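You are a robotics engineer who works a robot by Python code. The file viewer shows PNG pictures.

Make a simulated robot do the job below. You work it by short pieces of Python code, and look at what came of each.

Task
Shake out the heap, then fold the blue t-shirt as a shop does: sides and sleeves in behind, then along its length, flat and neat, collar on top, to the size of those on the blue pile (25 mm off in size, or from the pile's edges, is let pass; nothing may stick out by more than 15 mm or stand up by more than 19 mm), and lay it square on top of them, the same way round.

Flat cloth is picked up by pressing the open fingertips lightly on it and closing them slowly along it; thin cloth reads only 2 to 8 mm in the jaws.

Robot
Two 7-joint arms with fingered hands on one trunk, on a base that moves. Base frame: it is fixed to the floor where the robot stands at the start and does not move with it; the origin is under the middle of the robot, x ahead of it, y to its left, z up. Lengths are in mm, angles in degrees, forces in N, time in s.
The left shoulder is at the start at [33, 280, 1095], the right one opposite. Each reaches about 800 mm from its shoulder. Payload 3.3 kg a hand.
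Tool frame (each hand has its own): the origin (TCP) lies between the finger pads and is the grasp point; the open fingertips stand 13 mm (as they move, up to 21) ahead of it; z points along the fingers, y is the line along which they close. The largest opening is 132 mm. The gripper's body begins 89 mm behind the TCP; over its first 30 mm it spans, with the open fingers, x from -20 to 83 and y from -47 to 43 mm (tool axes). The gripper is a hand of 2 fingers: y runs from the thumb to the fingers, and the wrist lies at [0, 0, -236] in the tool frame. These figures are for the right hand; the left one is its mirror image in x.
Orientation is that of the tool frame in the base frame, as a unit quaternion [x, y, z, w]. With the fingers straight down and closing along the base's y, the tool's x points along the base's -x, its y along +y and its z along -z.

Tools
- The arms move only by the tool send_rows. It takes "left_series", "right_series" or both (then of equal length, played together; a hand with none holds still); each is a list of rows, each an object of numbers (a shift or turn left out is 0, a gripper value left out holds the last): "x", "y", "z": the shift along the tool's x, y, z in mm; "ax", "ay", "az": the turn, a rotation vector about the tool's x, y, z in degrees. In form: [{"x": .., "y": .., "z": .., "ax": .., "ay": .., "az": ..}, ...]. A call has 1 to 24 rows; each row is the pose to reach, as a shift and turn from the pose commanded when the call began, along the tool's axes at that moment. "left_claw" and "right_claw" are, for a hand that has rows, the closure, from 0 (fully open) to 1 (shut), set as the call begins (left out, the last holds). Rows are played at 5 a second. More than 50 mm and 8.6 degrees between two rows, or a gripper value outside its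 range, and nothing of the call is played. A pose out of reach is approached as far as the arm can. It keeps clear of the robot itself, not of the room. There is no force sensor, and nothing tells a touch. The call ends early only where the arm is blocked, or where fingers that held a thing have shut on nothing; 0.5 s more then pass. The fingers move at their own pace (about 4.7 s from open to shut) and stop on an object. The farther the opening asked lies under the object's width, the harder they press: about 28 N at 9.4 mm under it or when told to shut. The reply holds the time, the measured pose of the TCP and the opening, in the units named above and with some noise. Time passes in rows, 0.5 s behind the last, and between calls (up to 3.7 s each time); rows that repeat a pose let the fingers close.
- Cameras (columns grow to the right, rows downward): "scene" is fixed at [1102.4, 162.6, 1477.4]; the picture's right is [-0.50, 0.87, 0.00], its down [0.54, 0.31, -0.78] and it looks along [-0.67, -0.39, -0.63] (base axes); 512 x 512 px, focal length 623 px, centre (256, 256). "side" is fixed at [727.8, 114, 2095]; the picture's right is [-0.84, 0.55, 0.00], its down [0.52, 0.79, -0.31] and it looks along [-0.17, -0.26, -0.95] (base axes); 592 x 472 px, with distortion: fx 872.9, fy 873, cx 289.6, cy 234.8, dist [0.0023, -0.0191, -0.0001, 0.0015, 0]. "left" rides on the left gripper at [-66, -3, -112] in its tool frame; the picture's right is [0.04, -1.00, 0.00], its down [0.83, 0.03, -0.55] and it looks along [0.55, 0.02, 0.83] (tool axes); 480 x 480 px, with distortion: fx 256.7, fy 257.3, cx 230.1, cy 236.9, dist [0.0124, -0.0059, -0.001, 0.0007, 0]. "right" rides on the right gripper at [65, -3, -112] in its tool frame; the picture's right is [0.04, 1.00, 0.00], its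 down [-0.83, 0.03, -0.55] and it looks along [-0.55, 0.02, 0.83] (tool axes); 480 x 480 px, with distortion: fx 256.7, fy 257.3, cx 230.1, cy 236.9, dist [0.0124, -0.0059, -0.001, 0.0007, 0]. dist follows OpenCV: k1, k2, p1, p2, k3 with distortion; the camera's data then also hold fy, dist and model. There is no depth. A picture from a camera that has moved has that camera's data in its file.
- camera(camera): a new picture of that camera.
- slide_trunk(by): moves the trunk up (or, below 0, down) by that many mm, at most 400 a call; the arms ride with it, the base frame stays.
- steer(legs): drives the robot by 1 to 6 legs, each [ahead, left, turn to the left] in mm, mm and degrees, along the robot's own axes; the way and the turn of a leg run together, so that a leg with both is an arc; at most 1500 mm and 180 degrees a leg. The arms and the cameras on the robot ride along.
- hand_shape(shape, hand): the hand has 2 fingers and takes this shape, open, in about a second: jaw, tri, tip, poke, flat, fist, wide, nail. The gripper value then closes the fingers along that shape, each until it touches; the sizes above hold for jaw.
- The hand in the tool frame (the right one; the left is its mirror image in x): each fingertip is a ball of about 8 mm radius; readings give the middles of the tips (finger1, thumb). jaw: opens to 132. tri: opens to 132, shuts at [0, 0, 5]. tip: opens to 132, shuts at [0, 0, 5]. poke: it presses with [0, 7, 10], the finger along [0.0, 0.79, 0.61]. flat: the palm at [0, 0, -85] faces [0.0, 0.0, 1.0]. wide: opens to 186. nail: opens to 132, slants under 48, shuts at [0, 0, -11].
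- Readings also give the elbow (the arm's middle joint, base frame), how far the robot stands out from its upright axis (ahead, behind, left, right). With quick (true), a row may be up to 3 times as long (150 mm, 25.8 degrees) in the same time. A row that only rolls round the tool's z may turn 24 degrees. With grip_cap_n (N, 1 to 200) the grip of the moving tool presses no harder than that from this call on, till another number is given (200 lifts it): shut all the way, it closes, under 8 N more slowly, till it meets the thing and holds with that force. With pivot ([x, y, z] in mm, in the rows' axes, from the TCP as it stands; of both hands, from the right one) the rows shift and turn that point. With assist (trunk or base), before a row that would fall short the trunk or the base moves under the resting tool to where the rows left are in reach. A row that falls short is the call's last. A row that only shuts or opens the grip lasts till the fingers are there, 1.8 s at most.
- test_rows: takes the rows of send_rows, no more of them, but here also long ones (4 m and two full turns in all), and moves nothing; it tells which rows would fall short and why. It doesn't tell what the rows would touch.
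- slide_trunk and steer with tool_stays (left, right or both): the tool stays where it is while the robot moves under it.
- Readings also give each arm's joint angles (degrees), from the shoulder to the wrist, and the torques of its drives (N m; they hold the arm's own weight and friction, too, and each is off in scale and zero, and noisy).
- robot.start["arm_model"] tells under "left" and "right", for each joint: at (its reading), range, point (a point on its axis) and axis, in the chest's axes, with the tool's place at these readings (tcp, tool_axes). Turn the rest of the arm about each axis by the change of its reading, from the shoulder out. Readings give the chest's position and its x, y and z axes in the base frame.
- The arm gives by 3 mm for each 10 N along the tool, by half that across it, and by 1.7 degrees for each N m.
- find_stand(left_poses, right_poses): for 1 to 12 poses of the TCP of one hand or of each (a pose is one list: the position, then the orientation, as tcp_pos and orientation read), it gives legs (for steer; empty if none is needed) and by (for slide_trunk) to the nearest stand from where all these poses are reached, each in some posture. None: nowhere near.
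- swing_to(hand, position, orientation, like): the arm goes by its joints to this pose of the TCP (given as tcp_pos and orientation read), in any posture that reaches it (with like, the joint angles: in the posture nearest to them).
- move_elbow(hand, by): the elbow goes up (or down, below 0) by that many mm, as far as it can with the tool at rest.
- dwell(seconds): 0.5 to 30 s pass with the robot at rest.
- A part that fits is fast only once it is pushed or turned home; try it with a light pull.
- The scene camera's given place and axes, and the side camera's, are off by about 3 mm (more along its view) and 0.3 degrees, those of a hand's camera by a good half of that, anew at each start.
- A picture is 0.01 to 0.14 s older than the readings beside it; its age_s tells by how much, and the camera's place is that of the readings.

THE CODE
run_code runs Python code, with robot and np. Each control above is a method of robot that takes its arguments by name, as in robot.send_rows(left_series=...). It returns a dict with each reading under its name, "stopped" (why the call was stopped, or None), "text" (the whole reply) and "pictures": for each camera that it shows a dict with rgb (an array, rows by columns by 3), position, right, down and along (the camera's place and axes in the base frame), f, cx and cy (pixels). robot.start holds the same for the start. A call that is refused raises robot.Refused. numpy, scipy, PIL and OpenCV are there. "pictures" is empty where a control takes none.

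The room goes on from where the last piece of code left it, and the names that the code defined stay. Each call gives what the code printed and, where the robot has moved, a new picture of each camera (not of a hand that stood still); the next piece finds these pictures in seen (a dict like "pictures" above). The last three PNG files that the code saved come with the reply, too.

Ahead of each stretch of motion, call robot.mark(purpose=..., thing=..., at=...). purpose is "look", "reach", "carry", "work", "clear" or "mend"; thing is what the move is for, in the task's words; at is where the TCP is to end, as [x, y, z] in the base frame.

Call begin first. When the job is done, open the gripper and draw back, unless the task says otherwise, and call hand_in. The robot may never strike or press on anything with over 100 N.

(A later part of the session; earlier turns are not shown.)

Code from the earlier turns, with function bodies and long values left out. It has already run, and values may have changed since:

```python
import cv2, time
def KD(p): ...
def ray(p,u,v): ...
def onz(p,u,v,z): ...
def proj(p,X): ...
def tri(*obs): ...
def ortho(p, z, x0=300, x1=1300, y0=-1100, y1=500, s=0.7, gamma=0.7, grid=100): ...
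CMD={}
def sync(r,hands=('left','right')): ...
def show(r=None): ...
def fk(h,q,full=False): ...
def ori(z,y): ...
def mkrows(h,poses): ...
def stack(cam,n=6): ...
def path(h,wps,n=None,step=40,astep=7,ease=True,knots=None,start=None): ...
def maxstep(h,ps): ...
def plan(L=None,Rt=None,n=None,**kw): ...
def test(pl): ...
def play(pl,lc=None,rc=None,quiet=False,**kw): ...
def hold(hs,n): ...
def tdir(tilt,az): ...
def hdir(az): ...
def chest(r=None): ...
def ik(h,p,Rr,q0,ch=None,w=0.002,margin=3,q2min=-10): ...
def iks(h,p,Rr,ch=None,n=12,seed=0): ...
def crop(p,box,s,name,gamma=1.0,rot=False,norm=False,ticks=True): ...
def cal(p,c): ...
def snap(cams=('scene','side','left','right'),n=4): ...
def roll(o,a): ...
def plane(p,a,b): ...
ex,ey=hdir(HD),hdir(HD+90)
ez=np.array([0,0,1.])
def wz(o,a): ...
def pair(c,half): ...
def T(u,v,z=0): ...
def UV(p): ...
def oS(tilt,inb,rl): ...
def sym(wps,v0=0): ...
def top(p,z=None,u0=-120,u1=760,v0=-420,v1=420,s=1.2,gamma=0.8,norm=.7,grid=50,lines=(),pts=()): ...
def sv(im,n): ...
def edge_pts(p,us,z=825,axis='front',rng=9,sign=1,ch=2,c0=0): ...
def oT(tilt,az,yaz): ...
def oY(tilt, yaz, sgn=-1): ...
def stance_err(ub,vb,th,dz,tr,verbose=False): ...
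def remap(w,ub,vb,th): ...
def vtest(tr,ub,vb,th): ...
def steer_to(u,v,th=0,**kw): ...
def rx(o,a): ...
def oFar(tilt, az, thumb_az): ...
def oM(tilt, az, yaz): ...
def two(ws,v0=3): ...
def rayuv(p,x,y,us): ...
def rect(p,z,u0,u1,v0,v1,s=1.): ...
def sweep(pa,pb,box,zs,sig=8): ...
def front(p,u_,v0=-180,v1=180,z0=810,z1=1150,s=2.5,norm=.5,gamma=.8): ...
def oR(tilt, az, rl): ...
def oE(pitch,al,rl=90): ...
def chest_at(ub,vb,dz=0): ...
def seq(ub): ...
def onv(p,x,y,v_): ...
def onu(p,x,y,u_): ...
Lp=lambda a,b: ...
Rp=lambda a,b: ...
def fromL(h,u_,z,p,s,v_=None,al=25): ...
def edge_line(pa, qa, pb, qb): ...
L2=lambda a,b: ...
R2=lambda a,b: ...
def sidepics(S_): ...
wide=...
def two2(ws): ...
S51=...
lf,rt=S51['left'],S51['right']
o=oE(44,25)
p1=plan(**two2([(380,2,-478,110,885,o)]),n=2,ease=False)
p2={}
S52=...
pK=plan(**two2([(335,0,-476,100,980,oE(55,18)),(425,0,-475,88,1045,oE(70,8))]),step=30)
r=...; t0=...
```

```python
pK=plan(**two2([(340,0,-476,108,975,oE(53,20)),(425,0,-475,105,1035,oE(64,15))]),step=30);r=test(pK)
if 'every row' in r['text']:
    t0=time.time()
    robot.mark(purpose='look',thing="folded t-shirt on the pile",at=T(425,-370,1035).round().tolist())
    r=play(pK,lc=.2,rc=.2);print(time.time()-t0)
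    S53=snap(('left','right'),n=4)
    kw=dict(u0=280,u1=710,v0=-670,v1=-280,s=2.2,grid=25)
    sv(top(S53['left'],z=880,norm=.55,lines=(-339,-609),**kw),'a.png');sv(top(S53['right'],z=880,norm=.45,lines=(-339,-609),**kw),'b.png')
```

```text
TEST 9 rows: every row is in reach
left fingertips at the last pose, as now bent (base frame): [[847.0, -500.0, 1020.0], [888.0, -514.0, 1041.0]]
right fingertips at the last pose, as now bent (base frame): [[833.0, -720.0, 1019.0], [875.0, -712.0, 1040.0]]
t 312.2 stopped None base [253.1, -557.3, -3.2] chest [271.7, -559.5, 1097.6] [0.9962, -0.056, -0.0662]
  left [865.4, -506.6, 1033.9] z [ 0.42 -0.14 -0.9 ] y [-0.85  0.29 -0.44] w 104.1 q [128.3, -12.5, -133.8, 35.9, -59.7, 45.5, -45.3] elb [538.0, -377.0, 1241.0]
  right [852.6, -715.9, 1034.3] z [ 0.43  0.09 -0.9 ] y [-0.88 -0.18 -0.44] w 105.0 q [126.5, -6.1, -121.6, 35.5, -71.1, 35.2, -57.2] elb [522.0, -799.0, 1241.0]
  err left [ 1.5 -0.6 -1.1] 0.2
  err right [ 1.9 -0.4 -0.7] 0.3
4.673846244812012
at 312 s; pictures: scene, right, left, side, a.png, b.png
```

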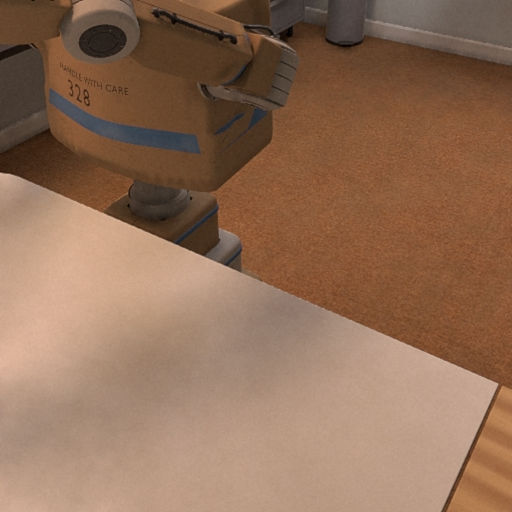

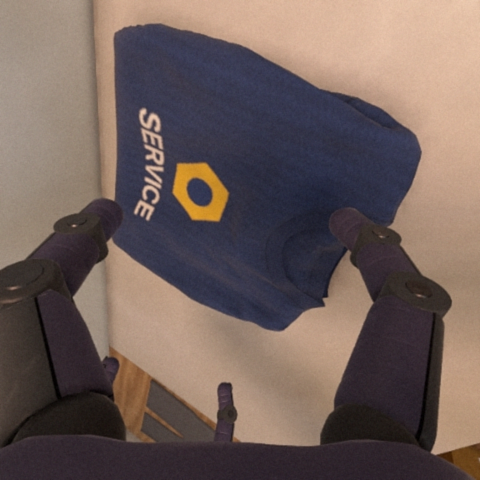

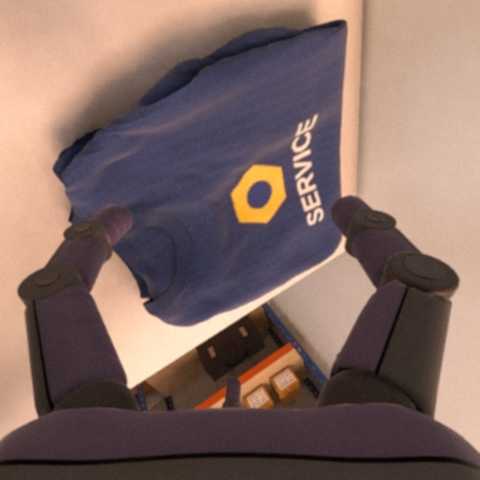

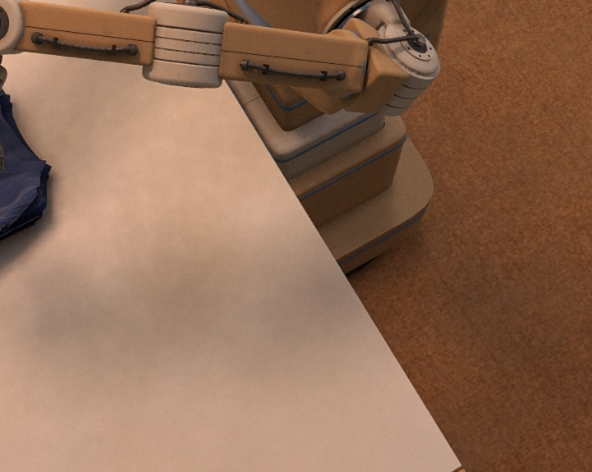

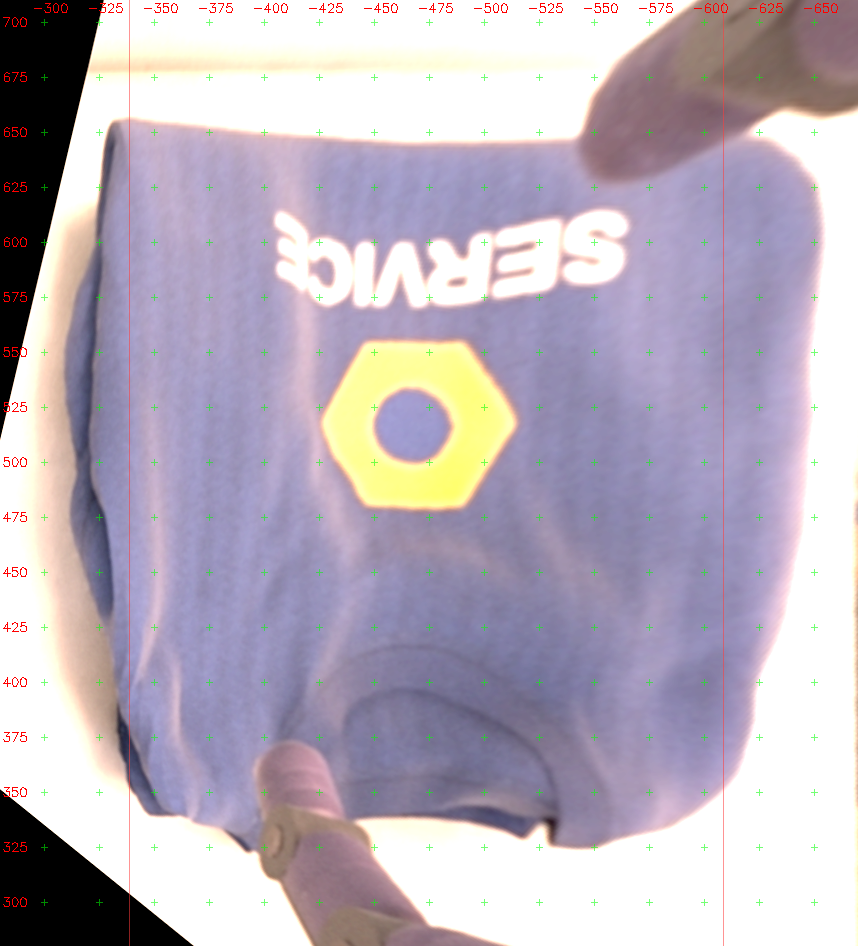

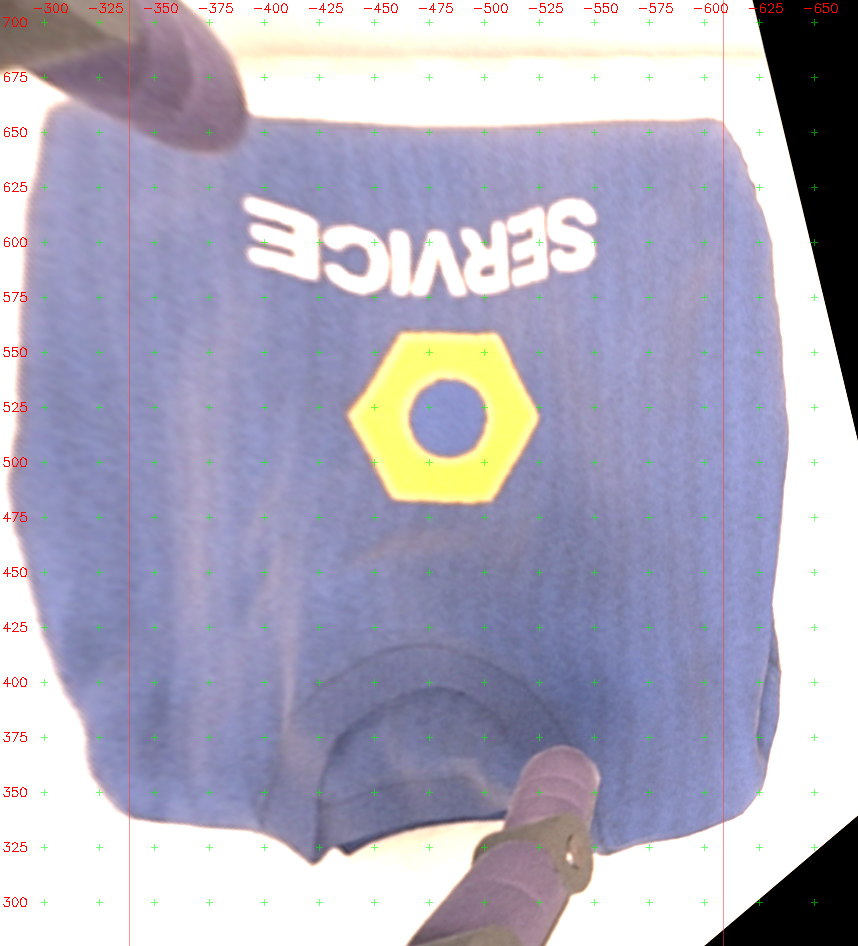

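```python
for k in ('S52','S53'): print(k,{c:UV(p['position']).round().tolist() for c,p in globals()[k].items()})
crop(S52['left'],(170,50,290,230),5.5,'a.png',.7,norm=.45)
crop(S53['left'],(40,90,170,240),6.5,'b.png',.7,norm=.45)
crop(S52['right'],(170,20,300,240),4.6,'c.png',.7,norm=.38)
```

```text
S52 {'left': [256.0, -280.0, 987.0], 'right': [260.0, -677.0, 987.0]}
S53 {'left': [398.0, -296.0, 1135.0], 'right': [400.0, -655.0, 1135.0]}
at 312 s; pictures: a.png, b.png, c.png
```

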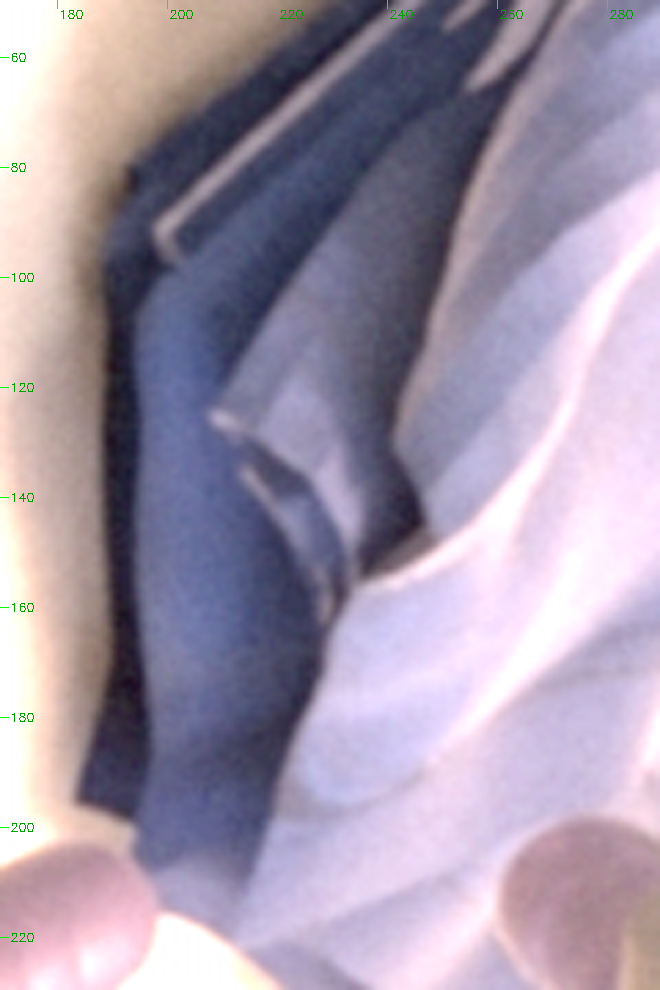

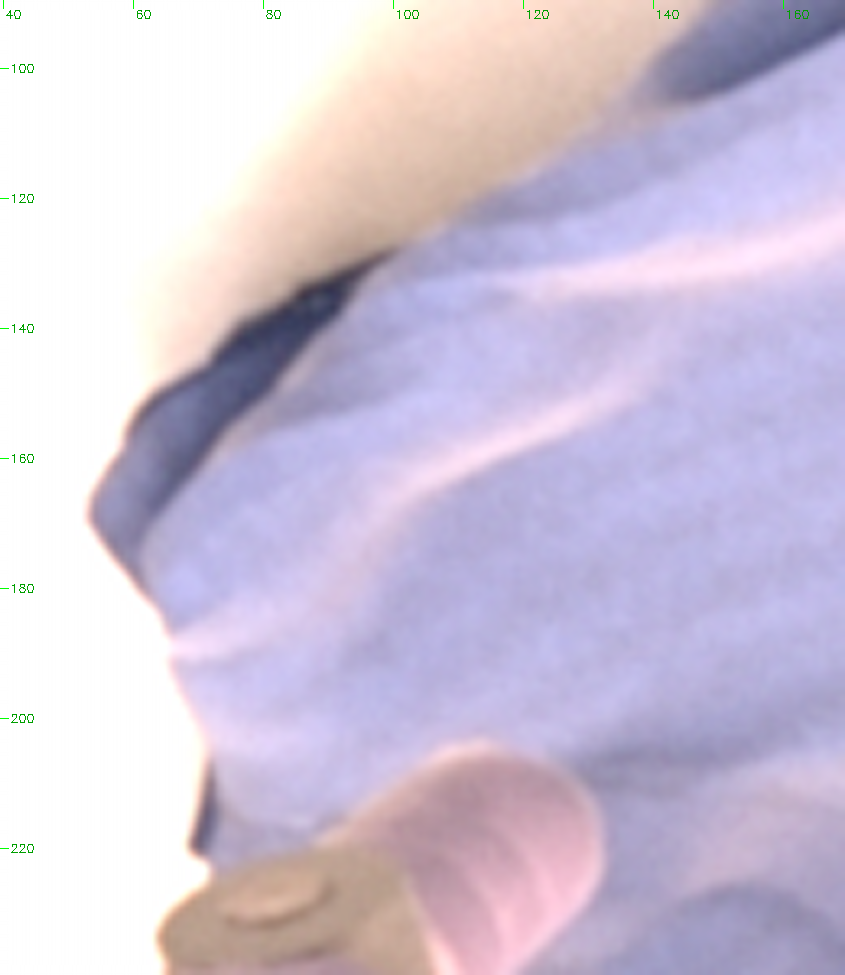

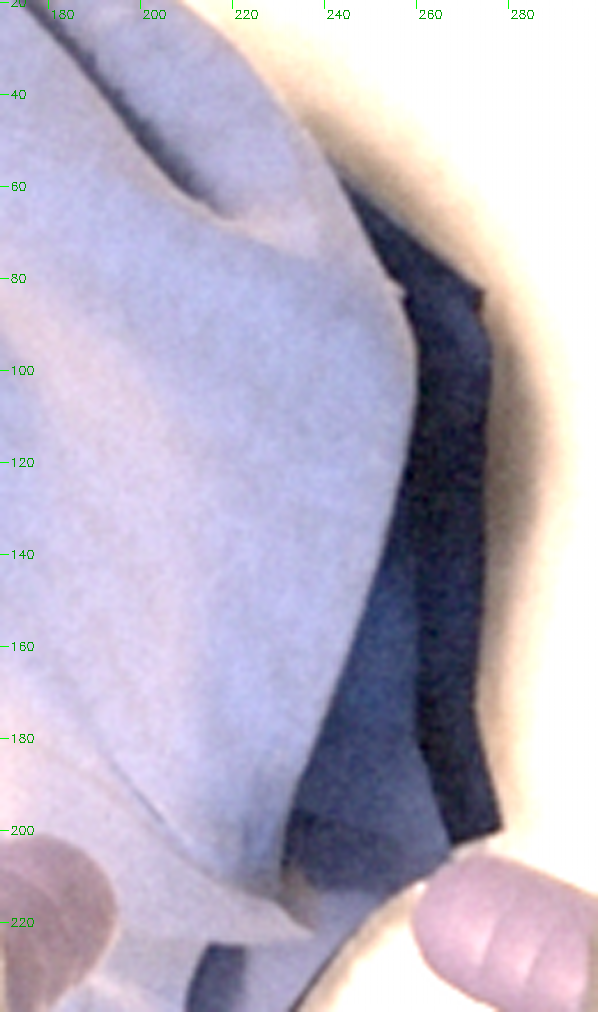

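```python
a2,b2,a3,b3=S52['left'],S52['right'],S53['left'],S53['right']
def TR(nm,*obs):
    X=tri(*obs);print(nm,(UV(X[0])-[0,0,858]).round(),X[1])
TR('L top corner',(a2,246,147),(a3,62,175));TR('L top corner b',(a2,246,147),(a3,66,188));TR('L corner c',(a2,233,156),(a3,66,189))
TR('L corner d',(a2,242,130),(a3,62,173));TR('L corner r',(a2,246,147),(b3,281,330));TR('L corner r2',(a2,246,147),(b2,158,308))
print('L hem corner',[ (UV(onz(a2,208,125,z))-[0,0,858]).round() for z in (860,866)])
TR('R corner',(b2,259,100),(b3,421,155));TR('R corner 2',(b2,260,108),(b3,421,155),(a3,185,325))
TR('L tip',(a2,213,222),(b3,305,309),(b2,200,300));TR('R tip',(b2,238,222),(a3,144,306))
TR('far L',(a3,345,21),(b3,112,237));TR('far R',(b3,115,35),(a3,343,245))
zs=np.arange(858,925,1.);box=(320,680,-650,-300)
C=sweep(a3,b3,box,zs,sig=9)
vs=(-335,-355,-380,-410,-440,-475,-510,-540,-570,-595,-615)
print('    ',vs)
for u_ in (630,595,555,515,475,435,395,365):
    print(u_,[(int(zs[C[:,680-u_,-300-v_].argmax()]-858) if C[:,680-u_,-300-v_].max()>.5 else None) for v_ in vs])
crop(b3,(300,60,440,260),5,'a.png',.7,norm=.33);crop(b2,(120,200,260,330),6,'b.png',.7,norm=.38);crop(a2,(200,200,340,330),6,'c.png',.7,norm=.45)
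```

```text
L top corner [ 342. -357.   30.] [4.4, 4.4]
L top corner b [ 341. -362.   31.] [0.9, 0.9]
L corner c [ 338. -367.   21.] [0.2, 0.2]
L corner d [ 345. -353.   28.] [0.7, 0.7]
L corner r [ 340. -357.   36.] [3.0, 3.0]
L corner r2 [ 341. -360.   34.] [2.2, 2.2]
L hem corner [array([ 343., -352.,    2.]), array([ 339., -349.,    8.])]
R corner [ 339. -619.   17.] [4.9, 4.9]
R corner 2 [ 342. -618.   14.] [3.1, 6.7, 7.5]
L tip [ 318. -398.    8.] [10.3, 14.2, 6.8]
R tip [ 320. -546.   10.] [0.8, 0.8]
far L [ 648. -330.   33.] [3.2, 3.2]
far R [ 627. -612.   49.] [0.7, 0.7]
     (-335, -355, -380, -410, -440, -475, -510, -540, -570, -595, -615)
630 [41, None, None, None, None, None, None, None, None, None, None]
595 [42, None, None, None, None, 9, None, None, None, None, 39]
555 [41, None, None, None, 12, None, 11, 43, None, None, 33]
515 [40, 7, 22, None, 11, 10, 14, 15, None, None, 30]
475 [None, None, None, None, 11, 1, 14, None, None, None, 29]
435 [41, None, None, 62, None, 25, None, None, 27, None, 26]
395 [None, None, None, 59, None, 11, 18, None, None, None, 14]
365 [32, 32, None, 1, None, 15, None, 2, None, None, 13]
at 312 s; pictures: a.png, b.png, c.png
```

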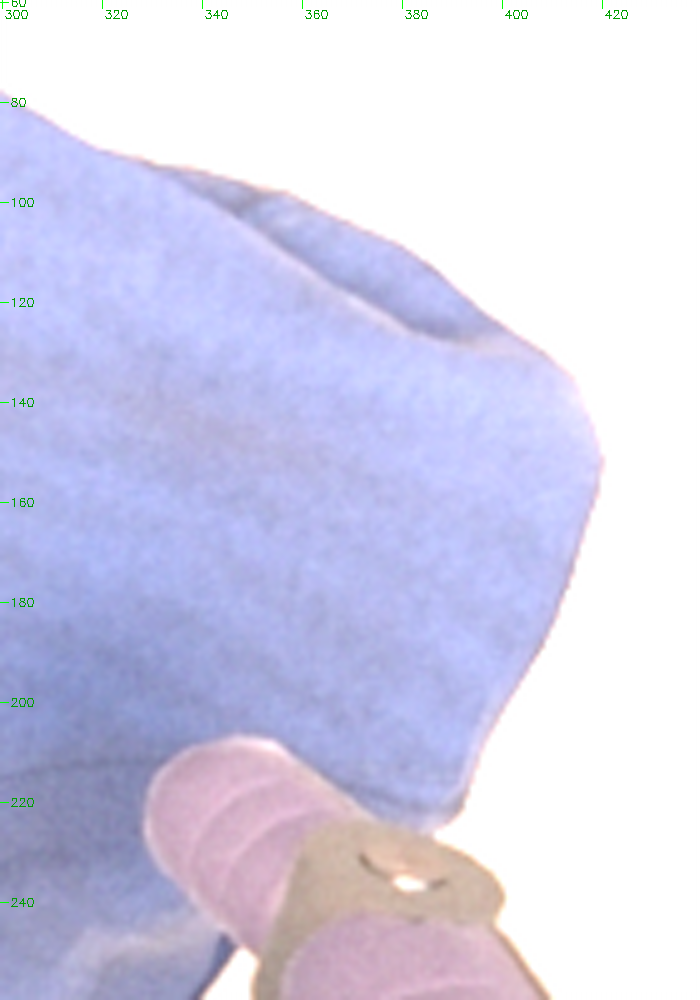

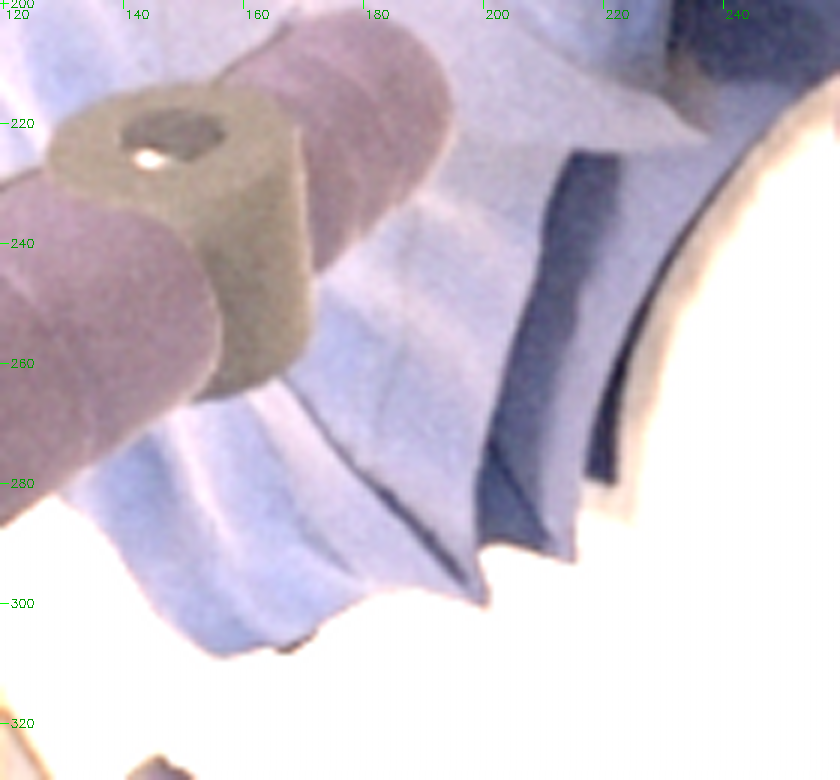

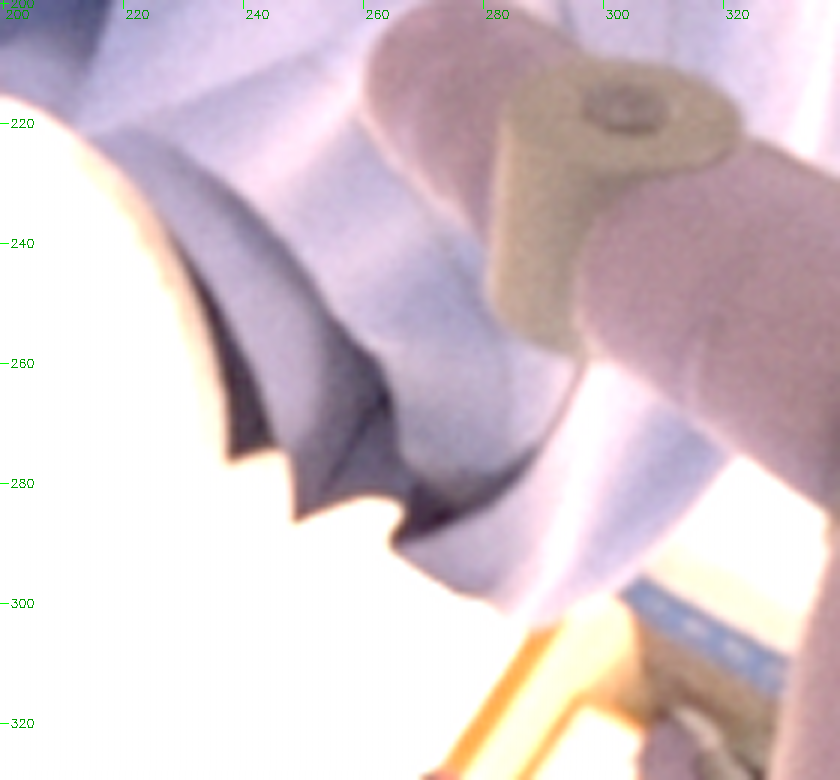

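```python
ZP=858
def fL(h,u_,v_,z,p,al,s):
    o=oE(p,al)[0 if h=='left' else 1]
    return (T(u_,v_,ZP+z)-o.apply([0,s,5]),o)
pG=plan(L=[(T(350,-358,960),oE(58,30)[0]),fL('left',320,-340,20,56,40,24)],Rt=[(T(335,-600,955),oE(50,22)[1]),fL('right',310,-614,4,38,25,24)],step=26);r=test(pG)
if 'every row' in r['text']:
    t0=time.time()
    robot.mark(purpose='reach',thing="t-shirt's shoulder corners, to lay the sleeves flat",at=T(358,-372,884).round().tolist())
    r=play(pG,lc=.76,rc=.76);print(r['left_fingertips'],r['right_fingertips'],time.time()-t0)
    S54=snap(('left','right'),n=4)
    crop(S54['left'],(130,60,330,280),4.4,'a.png',.7,norm=.45);crop(S54['right'],(130,60,330,280),4.4,'b.png',.7,norm=.38)
```

```text
TEST 10 rows: every row is in reach
left fingertips at the last pose, as now bent (base frame): [[741.0, -449.0, 857.0], [813.0, -519.0, 925.0]]
right fingertips at the last pose, as now bent (base frame): [[715.0, -751.0, 832.0], [784.0, -724.0, 928.0]]
t 315.3 stopped None base [253.1, -557.3, -3.2] chest [271.1, -559.7, 1096.3] [0.9962, -0.056, -0.0662]
  left [774.6, -482.4, 895.3] z [ 0.41 -0.38 -0.83] y [-0.6   0.57 -0.56] w 31.9 q [117.8, 26.4, -113.7, 101.9, -45.6, -1.8, -52.2] elb [561.1, -188.0, 1198.0]
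  right [745.3, -739.5, 883.6] z [ 0.73  0.29 -0.62] y [-0.57 -0.23 -0.79] w 31.9 q [104.2, 42.5, -106.7, 125.1, -43.2, -40.7, -46.0] elb [491.0, -1029.0, 1131.0]
  err left [ 1.2 -1.2 -0.3] 0.2
  err right [ 1.4 -1.2 -0.4] 0.1
[[0.5, 23.5, 5.6], [-0.4, -23.9, 4.1]] [[0.0, 23.2, 5.4], [-0.1, -23.2, 3.2]] 51.9808144569397
at 315 s; pictures: scene, right, left, side, a.png, b.png
```

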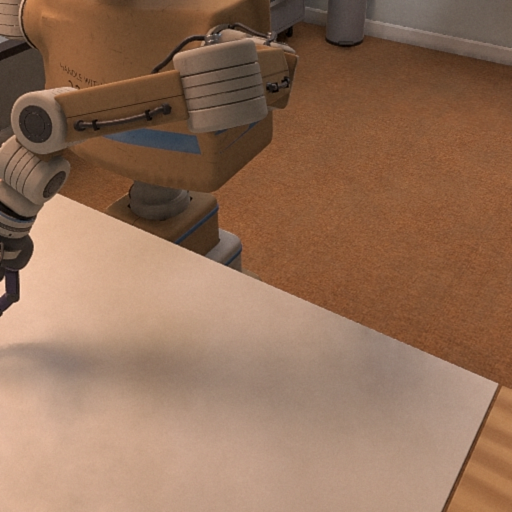

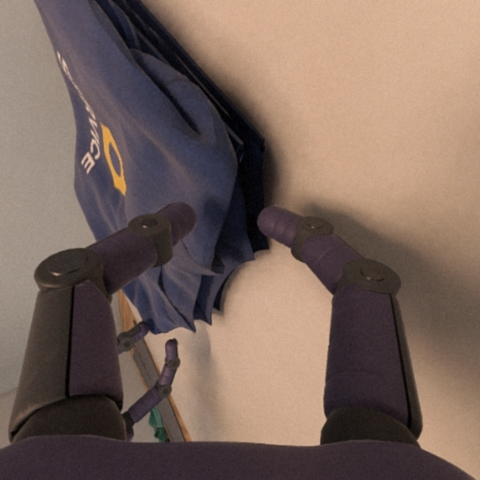

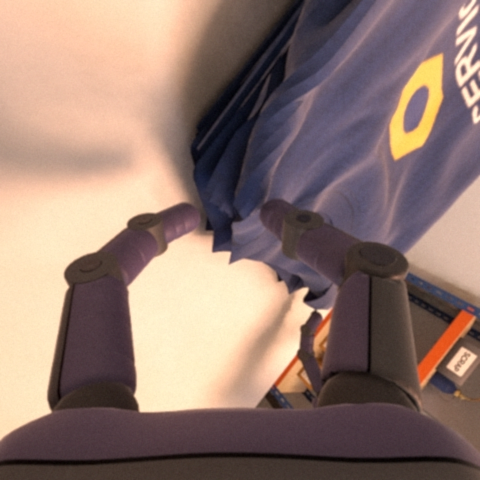

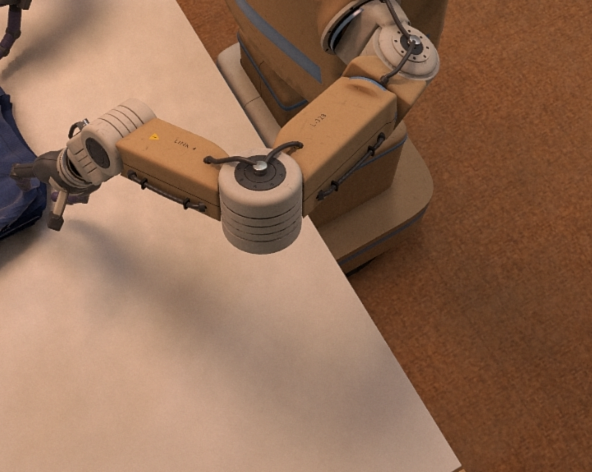

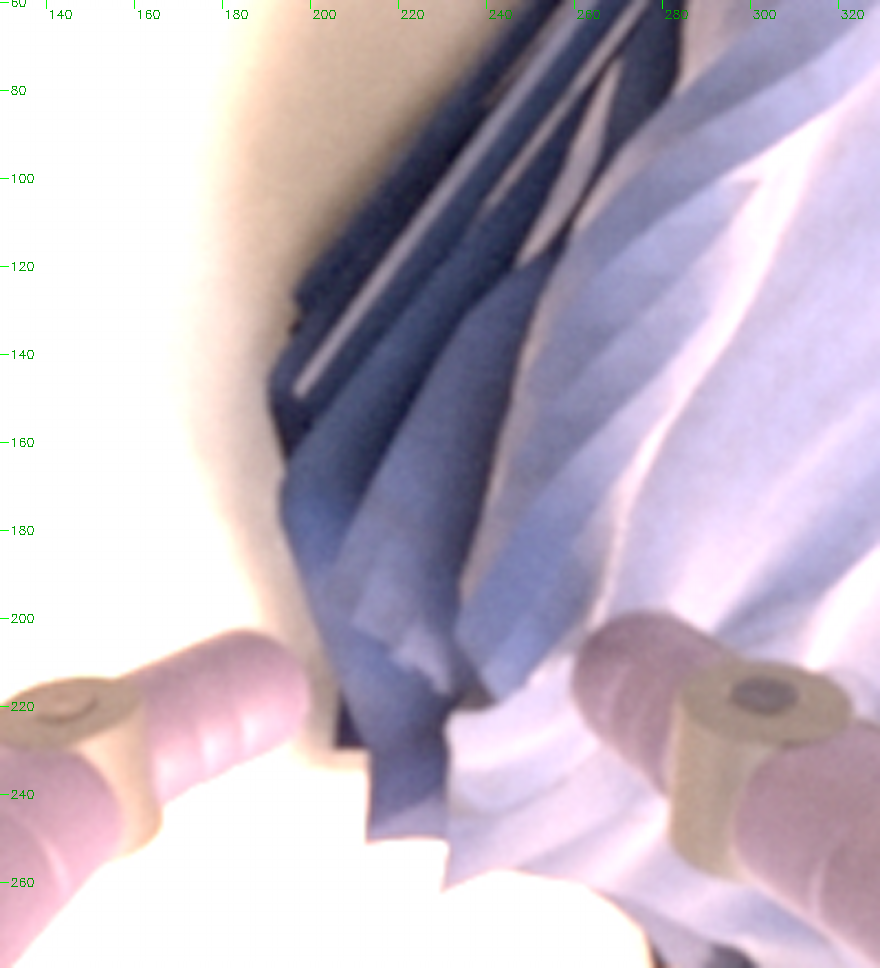

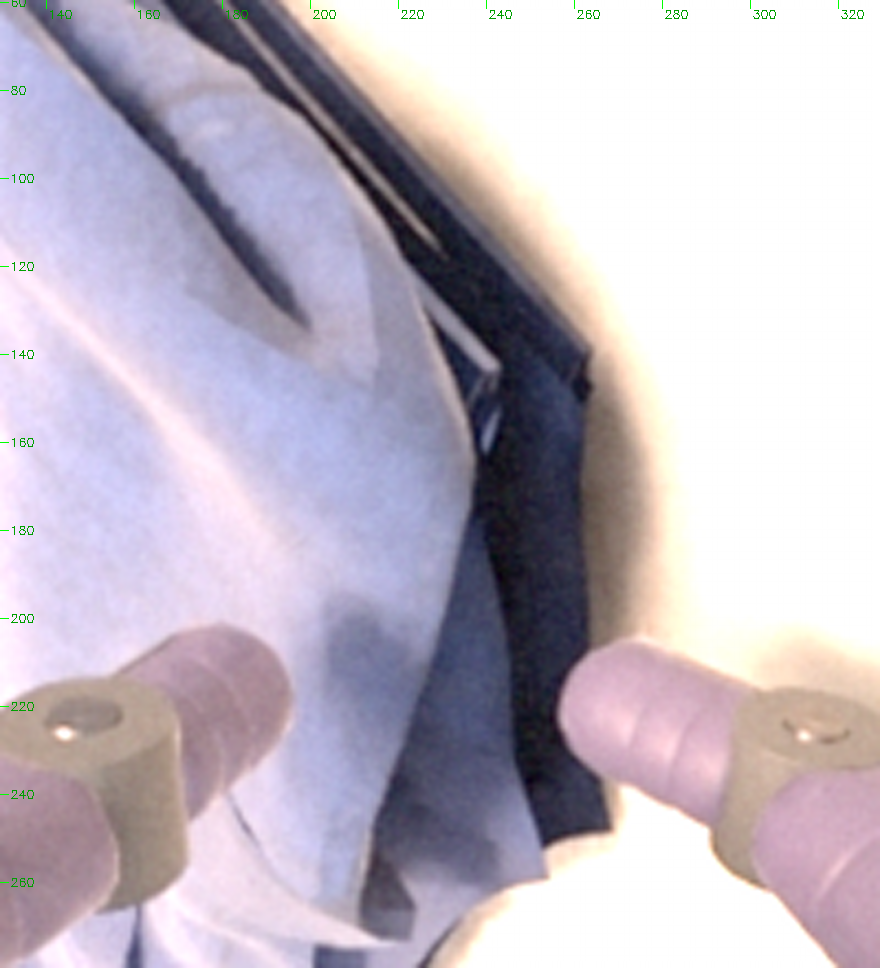

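```python
a4,b4=S54['left'],S54['right']
TR('L corner top',(a4,242.5,219),(a2,246,146));TR('L corner out',(a4,233,204),(a2,242,130));TR('L corner low',(a4,231,222),(a2,233,156))
TR('L hem corner',(a4,204,190),(a2,208,125));TR('L hem flap',(a4,230,216),(a2,233,150));TR('L tip',(a4,230,262),(b4,195,332))
TR('pile L tip',(a4,213,250),(b4,211,324));TR('pile R tip',(b4,254,259),(b2,268,204));TR('R tip',(b4,223,273),(b2,238,222))
def curve_tri(pa,qs,pb,poly,zs=np.arange(850,915,.5)):
    poly=np.array(poly,float);D=np.vstack([np.linspace(poly[i],poly[i+1],40) for i in range(len(poly)-1)])
    for q in qs:
        X=np.array([onz(pa,*q,z) for z in zs]);uv=proj(pb,X)
        d=np.linalg.norm(uv[:,None]-D[None],axis=2).min(1);i=d.argmin()
        print(q,(UV(X[i])-[0,0,858]).round(),round(d[i],1))
curve_tri(b3,[(420,152),(417,170),(411,186),(402,198),(395,212)],b4,[(225,128),(232,148),(237,163),(235,182),(228,208),(221,227),(214,245),(211,262)])
print('L side edge');curve_tri(a3,[(63,170),(75,155),(88,142),(100,128)],a4,[(233,204),(238,180),(243,160),(249,135),(258,112),(283,84)])
```

```text
L corner top [ 340. -360.   33.] [1.0, 1.0]
L corner out [ 343. -352.   30.] [0.2, 0.2]
L corner low [ 335. -365.   24.] [0.1, 0.1]
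L hem corner [ 341. -350.    5.] [0.3, 0.3]
L hem flap [ 338. -362.   23.] [0.0, 0.0]
L tip [ 313. -406.    5.] [0.8, 0.8]
pile L tip [ 311. -406.  -16.] [0.5, 0.5]
pile R tip [ 314. -563.   -8.] [0.7, 0.7]
R tip [ 319. -545.    9.] [0.3, 0.3]
(420, 152) [ 338. -616.   14.] 0.2
(417, 170) [ 332. -604.   18.] 0.4
(411, 186) [ 329. -591.   21.] 0.1
(402, 198) [ 328. -579.   21.] 0.2
(395, 212) [ 325. -566.   22.] 0.3
L side edge
(63, 170) [ 347. -350.   30.] 0.3
(75, 155) [ 361. -344.   26.] 0.2
(88, 142) [ 375. -340.   22.] 0.2
(100, 128) [ 390. -333.   27.] 0.3
at 315 s; pictures: none, as the robot has not moved
```

```python
pA=plan(L=[fL('left',333,-333,22,64,52,24),fL('left',345,-330,23,71,65,24)],Rt=[fL('right',330,-606,3,38,25,24),fL('right',338,-603,5,38,25,24),fL('right',341,-602,15,42,25,24)],n=7)
f=np.array([.12,.28,.45,.62,.79,.94,1,1,1]);ss=np.maximum(9,24-2.8*np.arange(1,10))
pC={'left':[fL('left',345+12*x,-330-27*x,23+1.5*x,71-12*x,65,s) for x,s in zip(f,ss)],
    'right':[fL('right',341+9*x,-602+2.5*x,15+6*min(1,1.6*x),42+8*x,25,s) for x,s in zip(f,ss)]}
for h in pC: print([ (UV(p+o_.apply([0,-s,5]))-[0,0,858]).round().tolist() for (p,o_),s in zip(pC[h],ss)])
r=test({h:pA[h]+pC[h] for h in pA})
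if 'every row' in r['text']:
    t0=time.time();r=play(pA,quiet=True);r=play(pC,lc=1,rc=1);print(r['left_fingertips'],r['right_fingertips'],time.time()-t0)
    S55=snap(('left','right'),n=2)
    crop(S55['left'],(130,90,330,310),4.4,'a.png',.7,norm=.45);crop(S55['right'],(130,90,330,310),4.4,'b.png',.7,norm=.38)
```

```text
[[363.0, -369.0, 38.0], [363.0, -368.0, 37.0], [362.0, -368.0, 37.0], [362.0, -368.0, 35.0], [362.0, -367.0, 34.0], [363.0, -369.0, 33.0], [364.0, -371.0, 34.0], [364.0, -371.0, 34.0], [364.0, -371.0, 34.0]]
[[368.0, -589.0, 47.0], [367.0, -590.0, 44.0], [365.0, -591.0, 41.0], [364.0, -593.0, 38.0], [362.0, -594.0, 34.0], [362.0, -594.0, 33.0], [362.0, -594.0, 33.0], [362.0, -594.0, 33.0], [362.0, -594.0, 33.0]]
TEST 16 rows: every row is in reach
left fingertips at the last pose, as now bent (base frame): [[794.0, -478.0, 875.0], [808.0, -515.0, 900.0]]
right fingertips at the last pose, as now bent (base frame): [[766.0, -735.0, 869.0], [799.0, -722.0, 900.0]]
t 319.8 stopped None base [253.1, -557.3, -3.2] chest [271.5, -559.6, 1096.3] [0.9962, -0.056, -0.0666]
  left [799.6, -493.6, 890.2] z [ 0.19 -0.48 -0.86] y [-0.31  0.8  -0.51] w 0.0 q [115.0, 20.5, -117.6, 78.6, -40.6, 24.4, -84.9] elb [573.0, -217.0, 1187.0]
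  right [779.6, -729.2, 888.0] z [ 0.6   0.24 -0.77] y [-0.71 -0.28 -0.64] w 0.0 q [108.9, 31.9, -103.5, 106.9, -54.9, -19.7, -42.5] elb [517.0, -985.0, 1159.0]
  err left [ 0.8 -0.1 -1.2] 0.1
  err right [ 1.5 -0.2 -0.6] 0.2
[[-0.1, 7.6, 6.7], [-0.3, -8.9, 5.2]] [[0.5, 7.2, 6.6], [-0.1, -8.6, 5.3]] 205.92419028282166
at 320 s; pictures: scene, right, left, side, a.png, b.png
```

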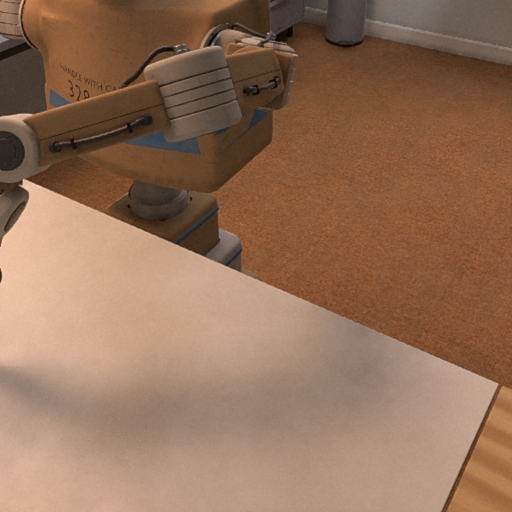

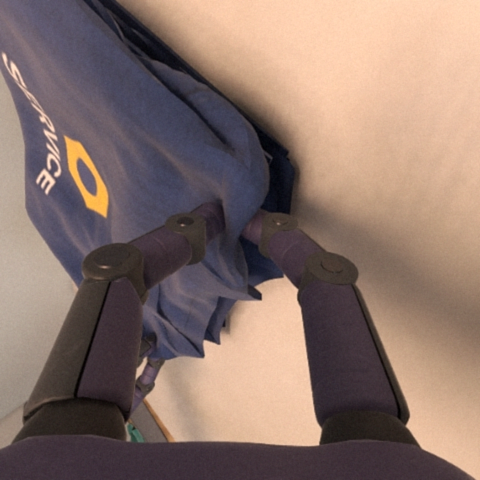

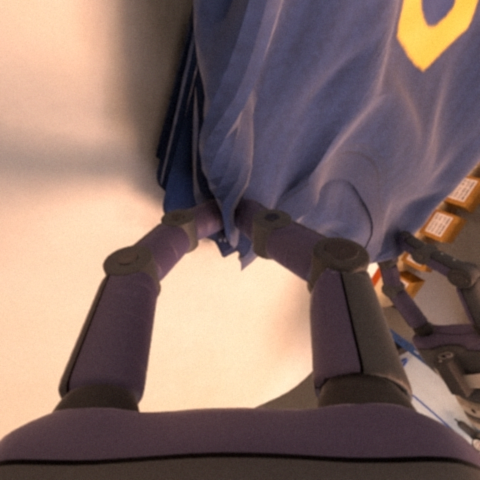

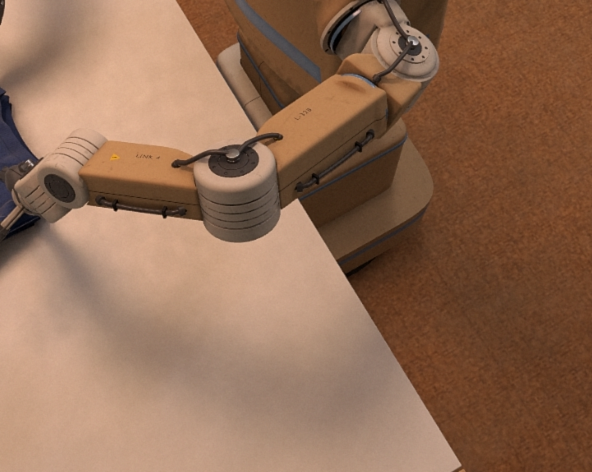

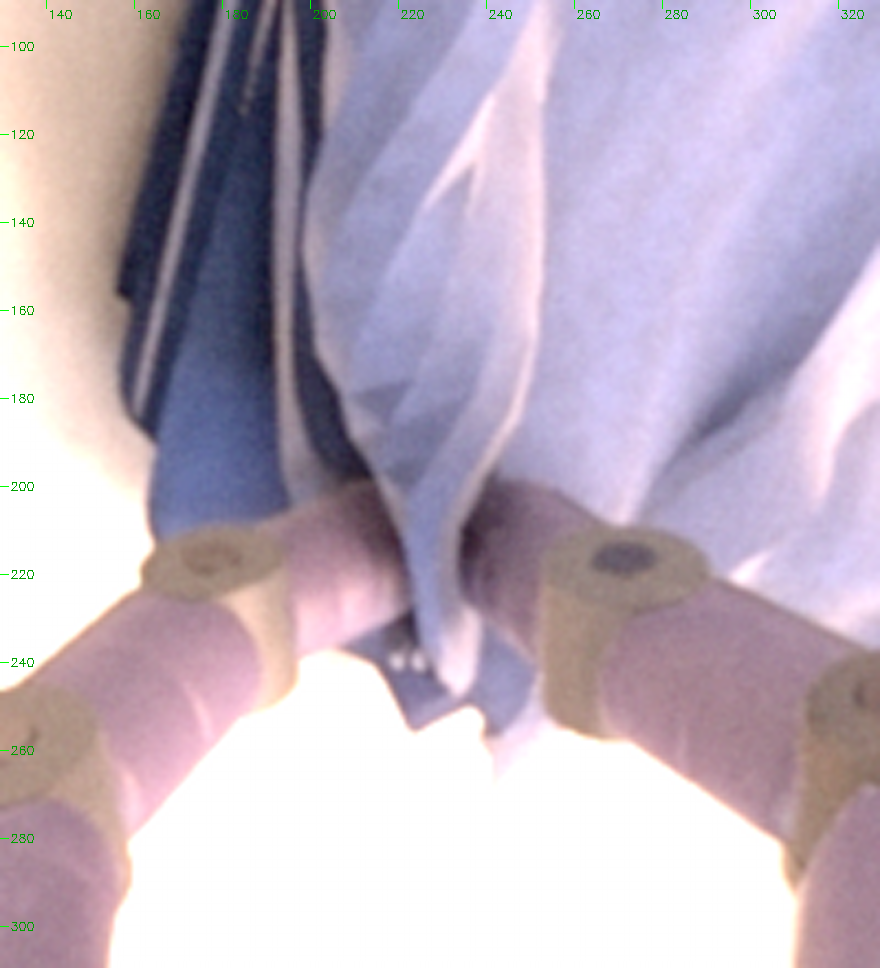

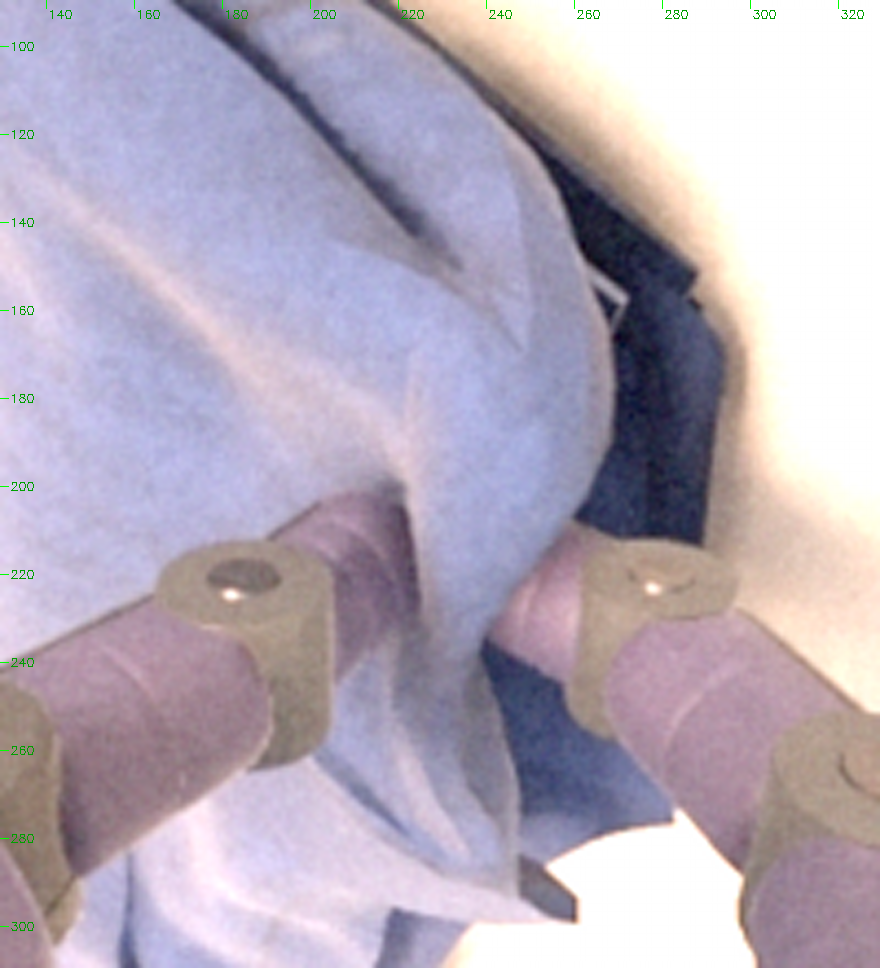

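```python
def fP(h,u_,v_,z,p,al,rl=90):
    o=oE(p,al,rl)[0 if h=='left' else 1]
    return (T(u_,v_,ZP+z)-o.apply([0,0,6]),o)
for h in CMD: print(h,(UV(CMD[h][0]+CMD[h][1].apply([0,0,6]))-[0,0,858]).round())
pU=plan(L=[fP('left',400,-392,95,52,55),fP('left',465,-442,172,40,43),fP('left',528,-490,236,27,32)],Rt=[fP('right',358,-598,40,48,25),fP('right',378,-606,68,45,25),fP('right',415,-622,102,42,25)],n=13,knots=[.3,.66,1.]);r=test(pU)
if 'every row' in r['text']:
    t0=time.time()
    robot.mark(purpose='mend',thing="t-shirt's left sleeve, laid flat behind",at=T(360,-353,890).round().tolist())
    r=play(pU);print(r['left_fingertips'],r['right_fingertips'],time.time()-t0)
    S56=snap(('left','right'),n=2);wide(S56)
```

```text
left [ 360. -364.   28.]
right [ 357. -596.   26.]
TEST 13 rows: every row is in reach
left fingertips at the last pose, as now bent (base frame): [[958.0, -631.0, 1086.0], [963.0, -635.0, 1102.0]]
right fingertips at the last pose, as now bent (base frame): [[836.0, -759.0, 953.0], [844.0, -756.0, 965.0]]
t 323.5 stopped None base [253.1, -557.3, -3.2] chest [271.7, -560.5, 1097.1] [0.9962, -0.056, -0.0665]
  left [955.9, -629.8, 1095.6] z [ 0.72 -0.52 -0.46] y [-0.37  0.27 -0.89] w 0.0 q [116.0, -6.4, -107.0, 37.3, -34.0, 7.6, -61.9] elb [566.0, -355.0, 1199.0]
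  right [835.7, -759.7, 963.9] z [ 0.69  0.27 -0.67] y [-0.63 -0.24 -0.74] w 0.0 q [113.7, 36.1, -101.8, 98.2, -49.8, -13.5, -53.3] elb [500.0, -1002.0, 1178.0]
  err left [ 1.1 -0.7 -1.1] 0.3
  err right [ 1.7 -1.2 -0.1] 0.3
[[0.2, 6.5, 6.5], [0.2, -8.7, 6.0]] [[0.5, 7.2, 6.6], [-0.1, -8.6, 5.3]] 194.2178418636322
at 324 s; pictures: scene, right, left, side, a.png, b.png
```

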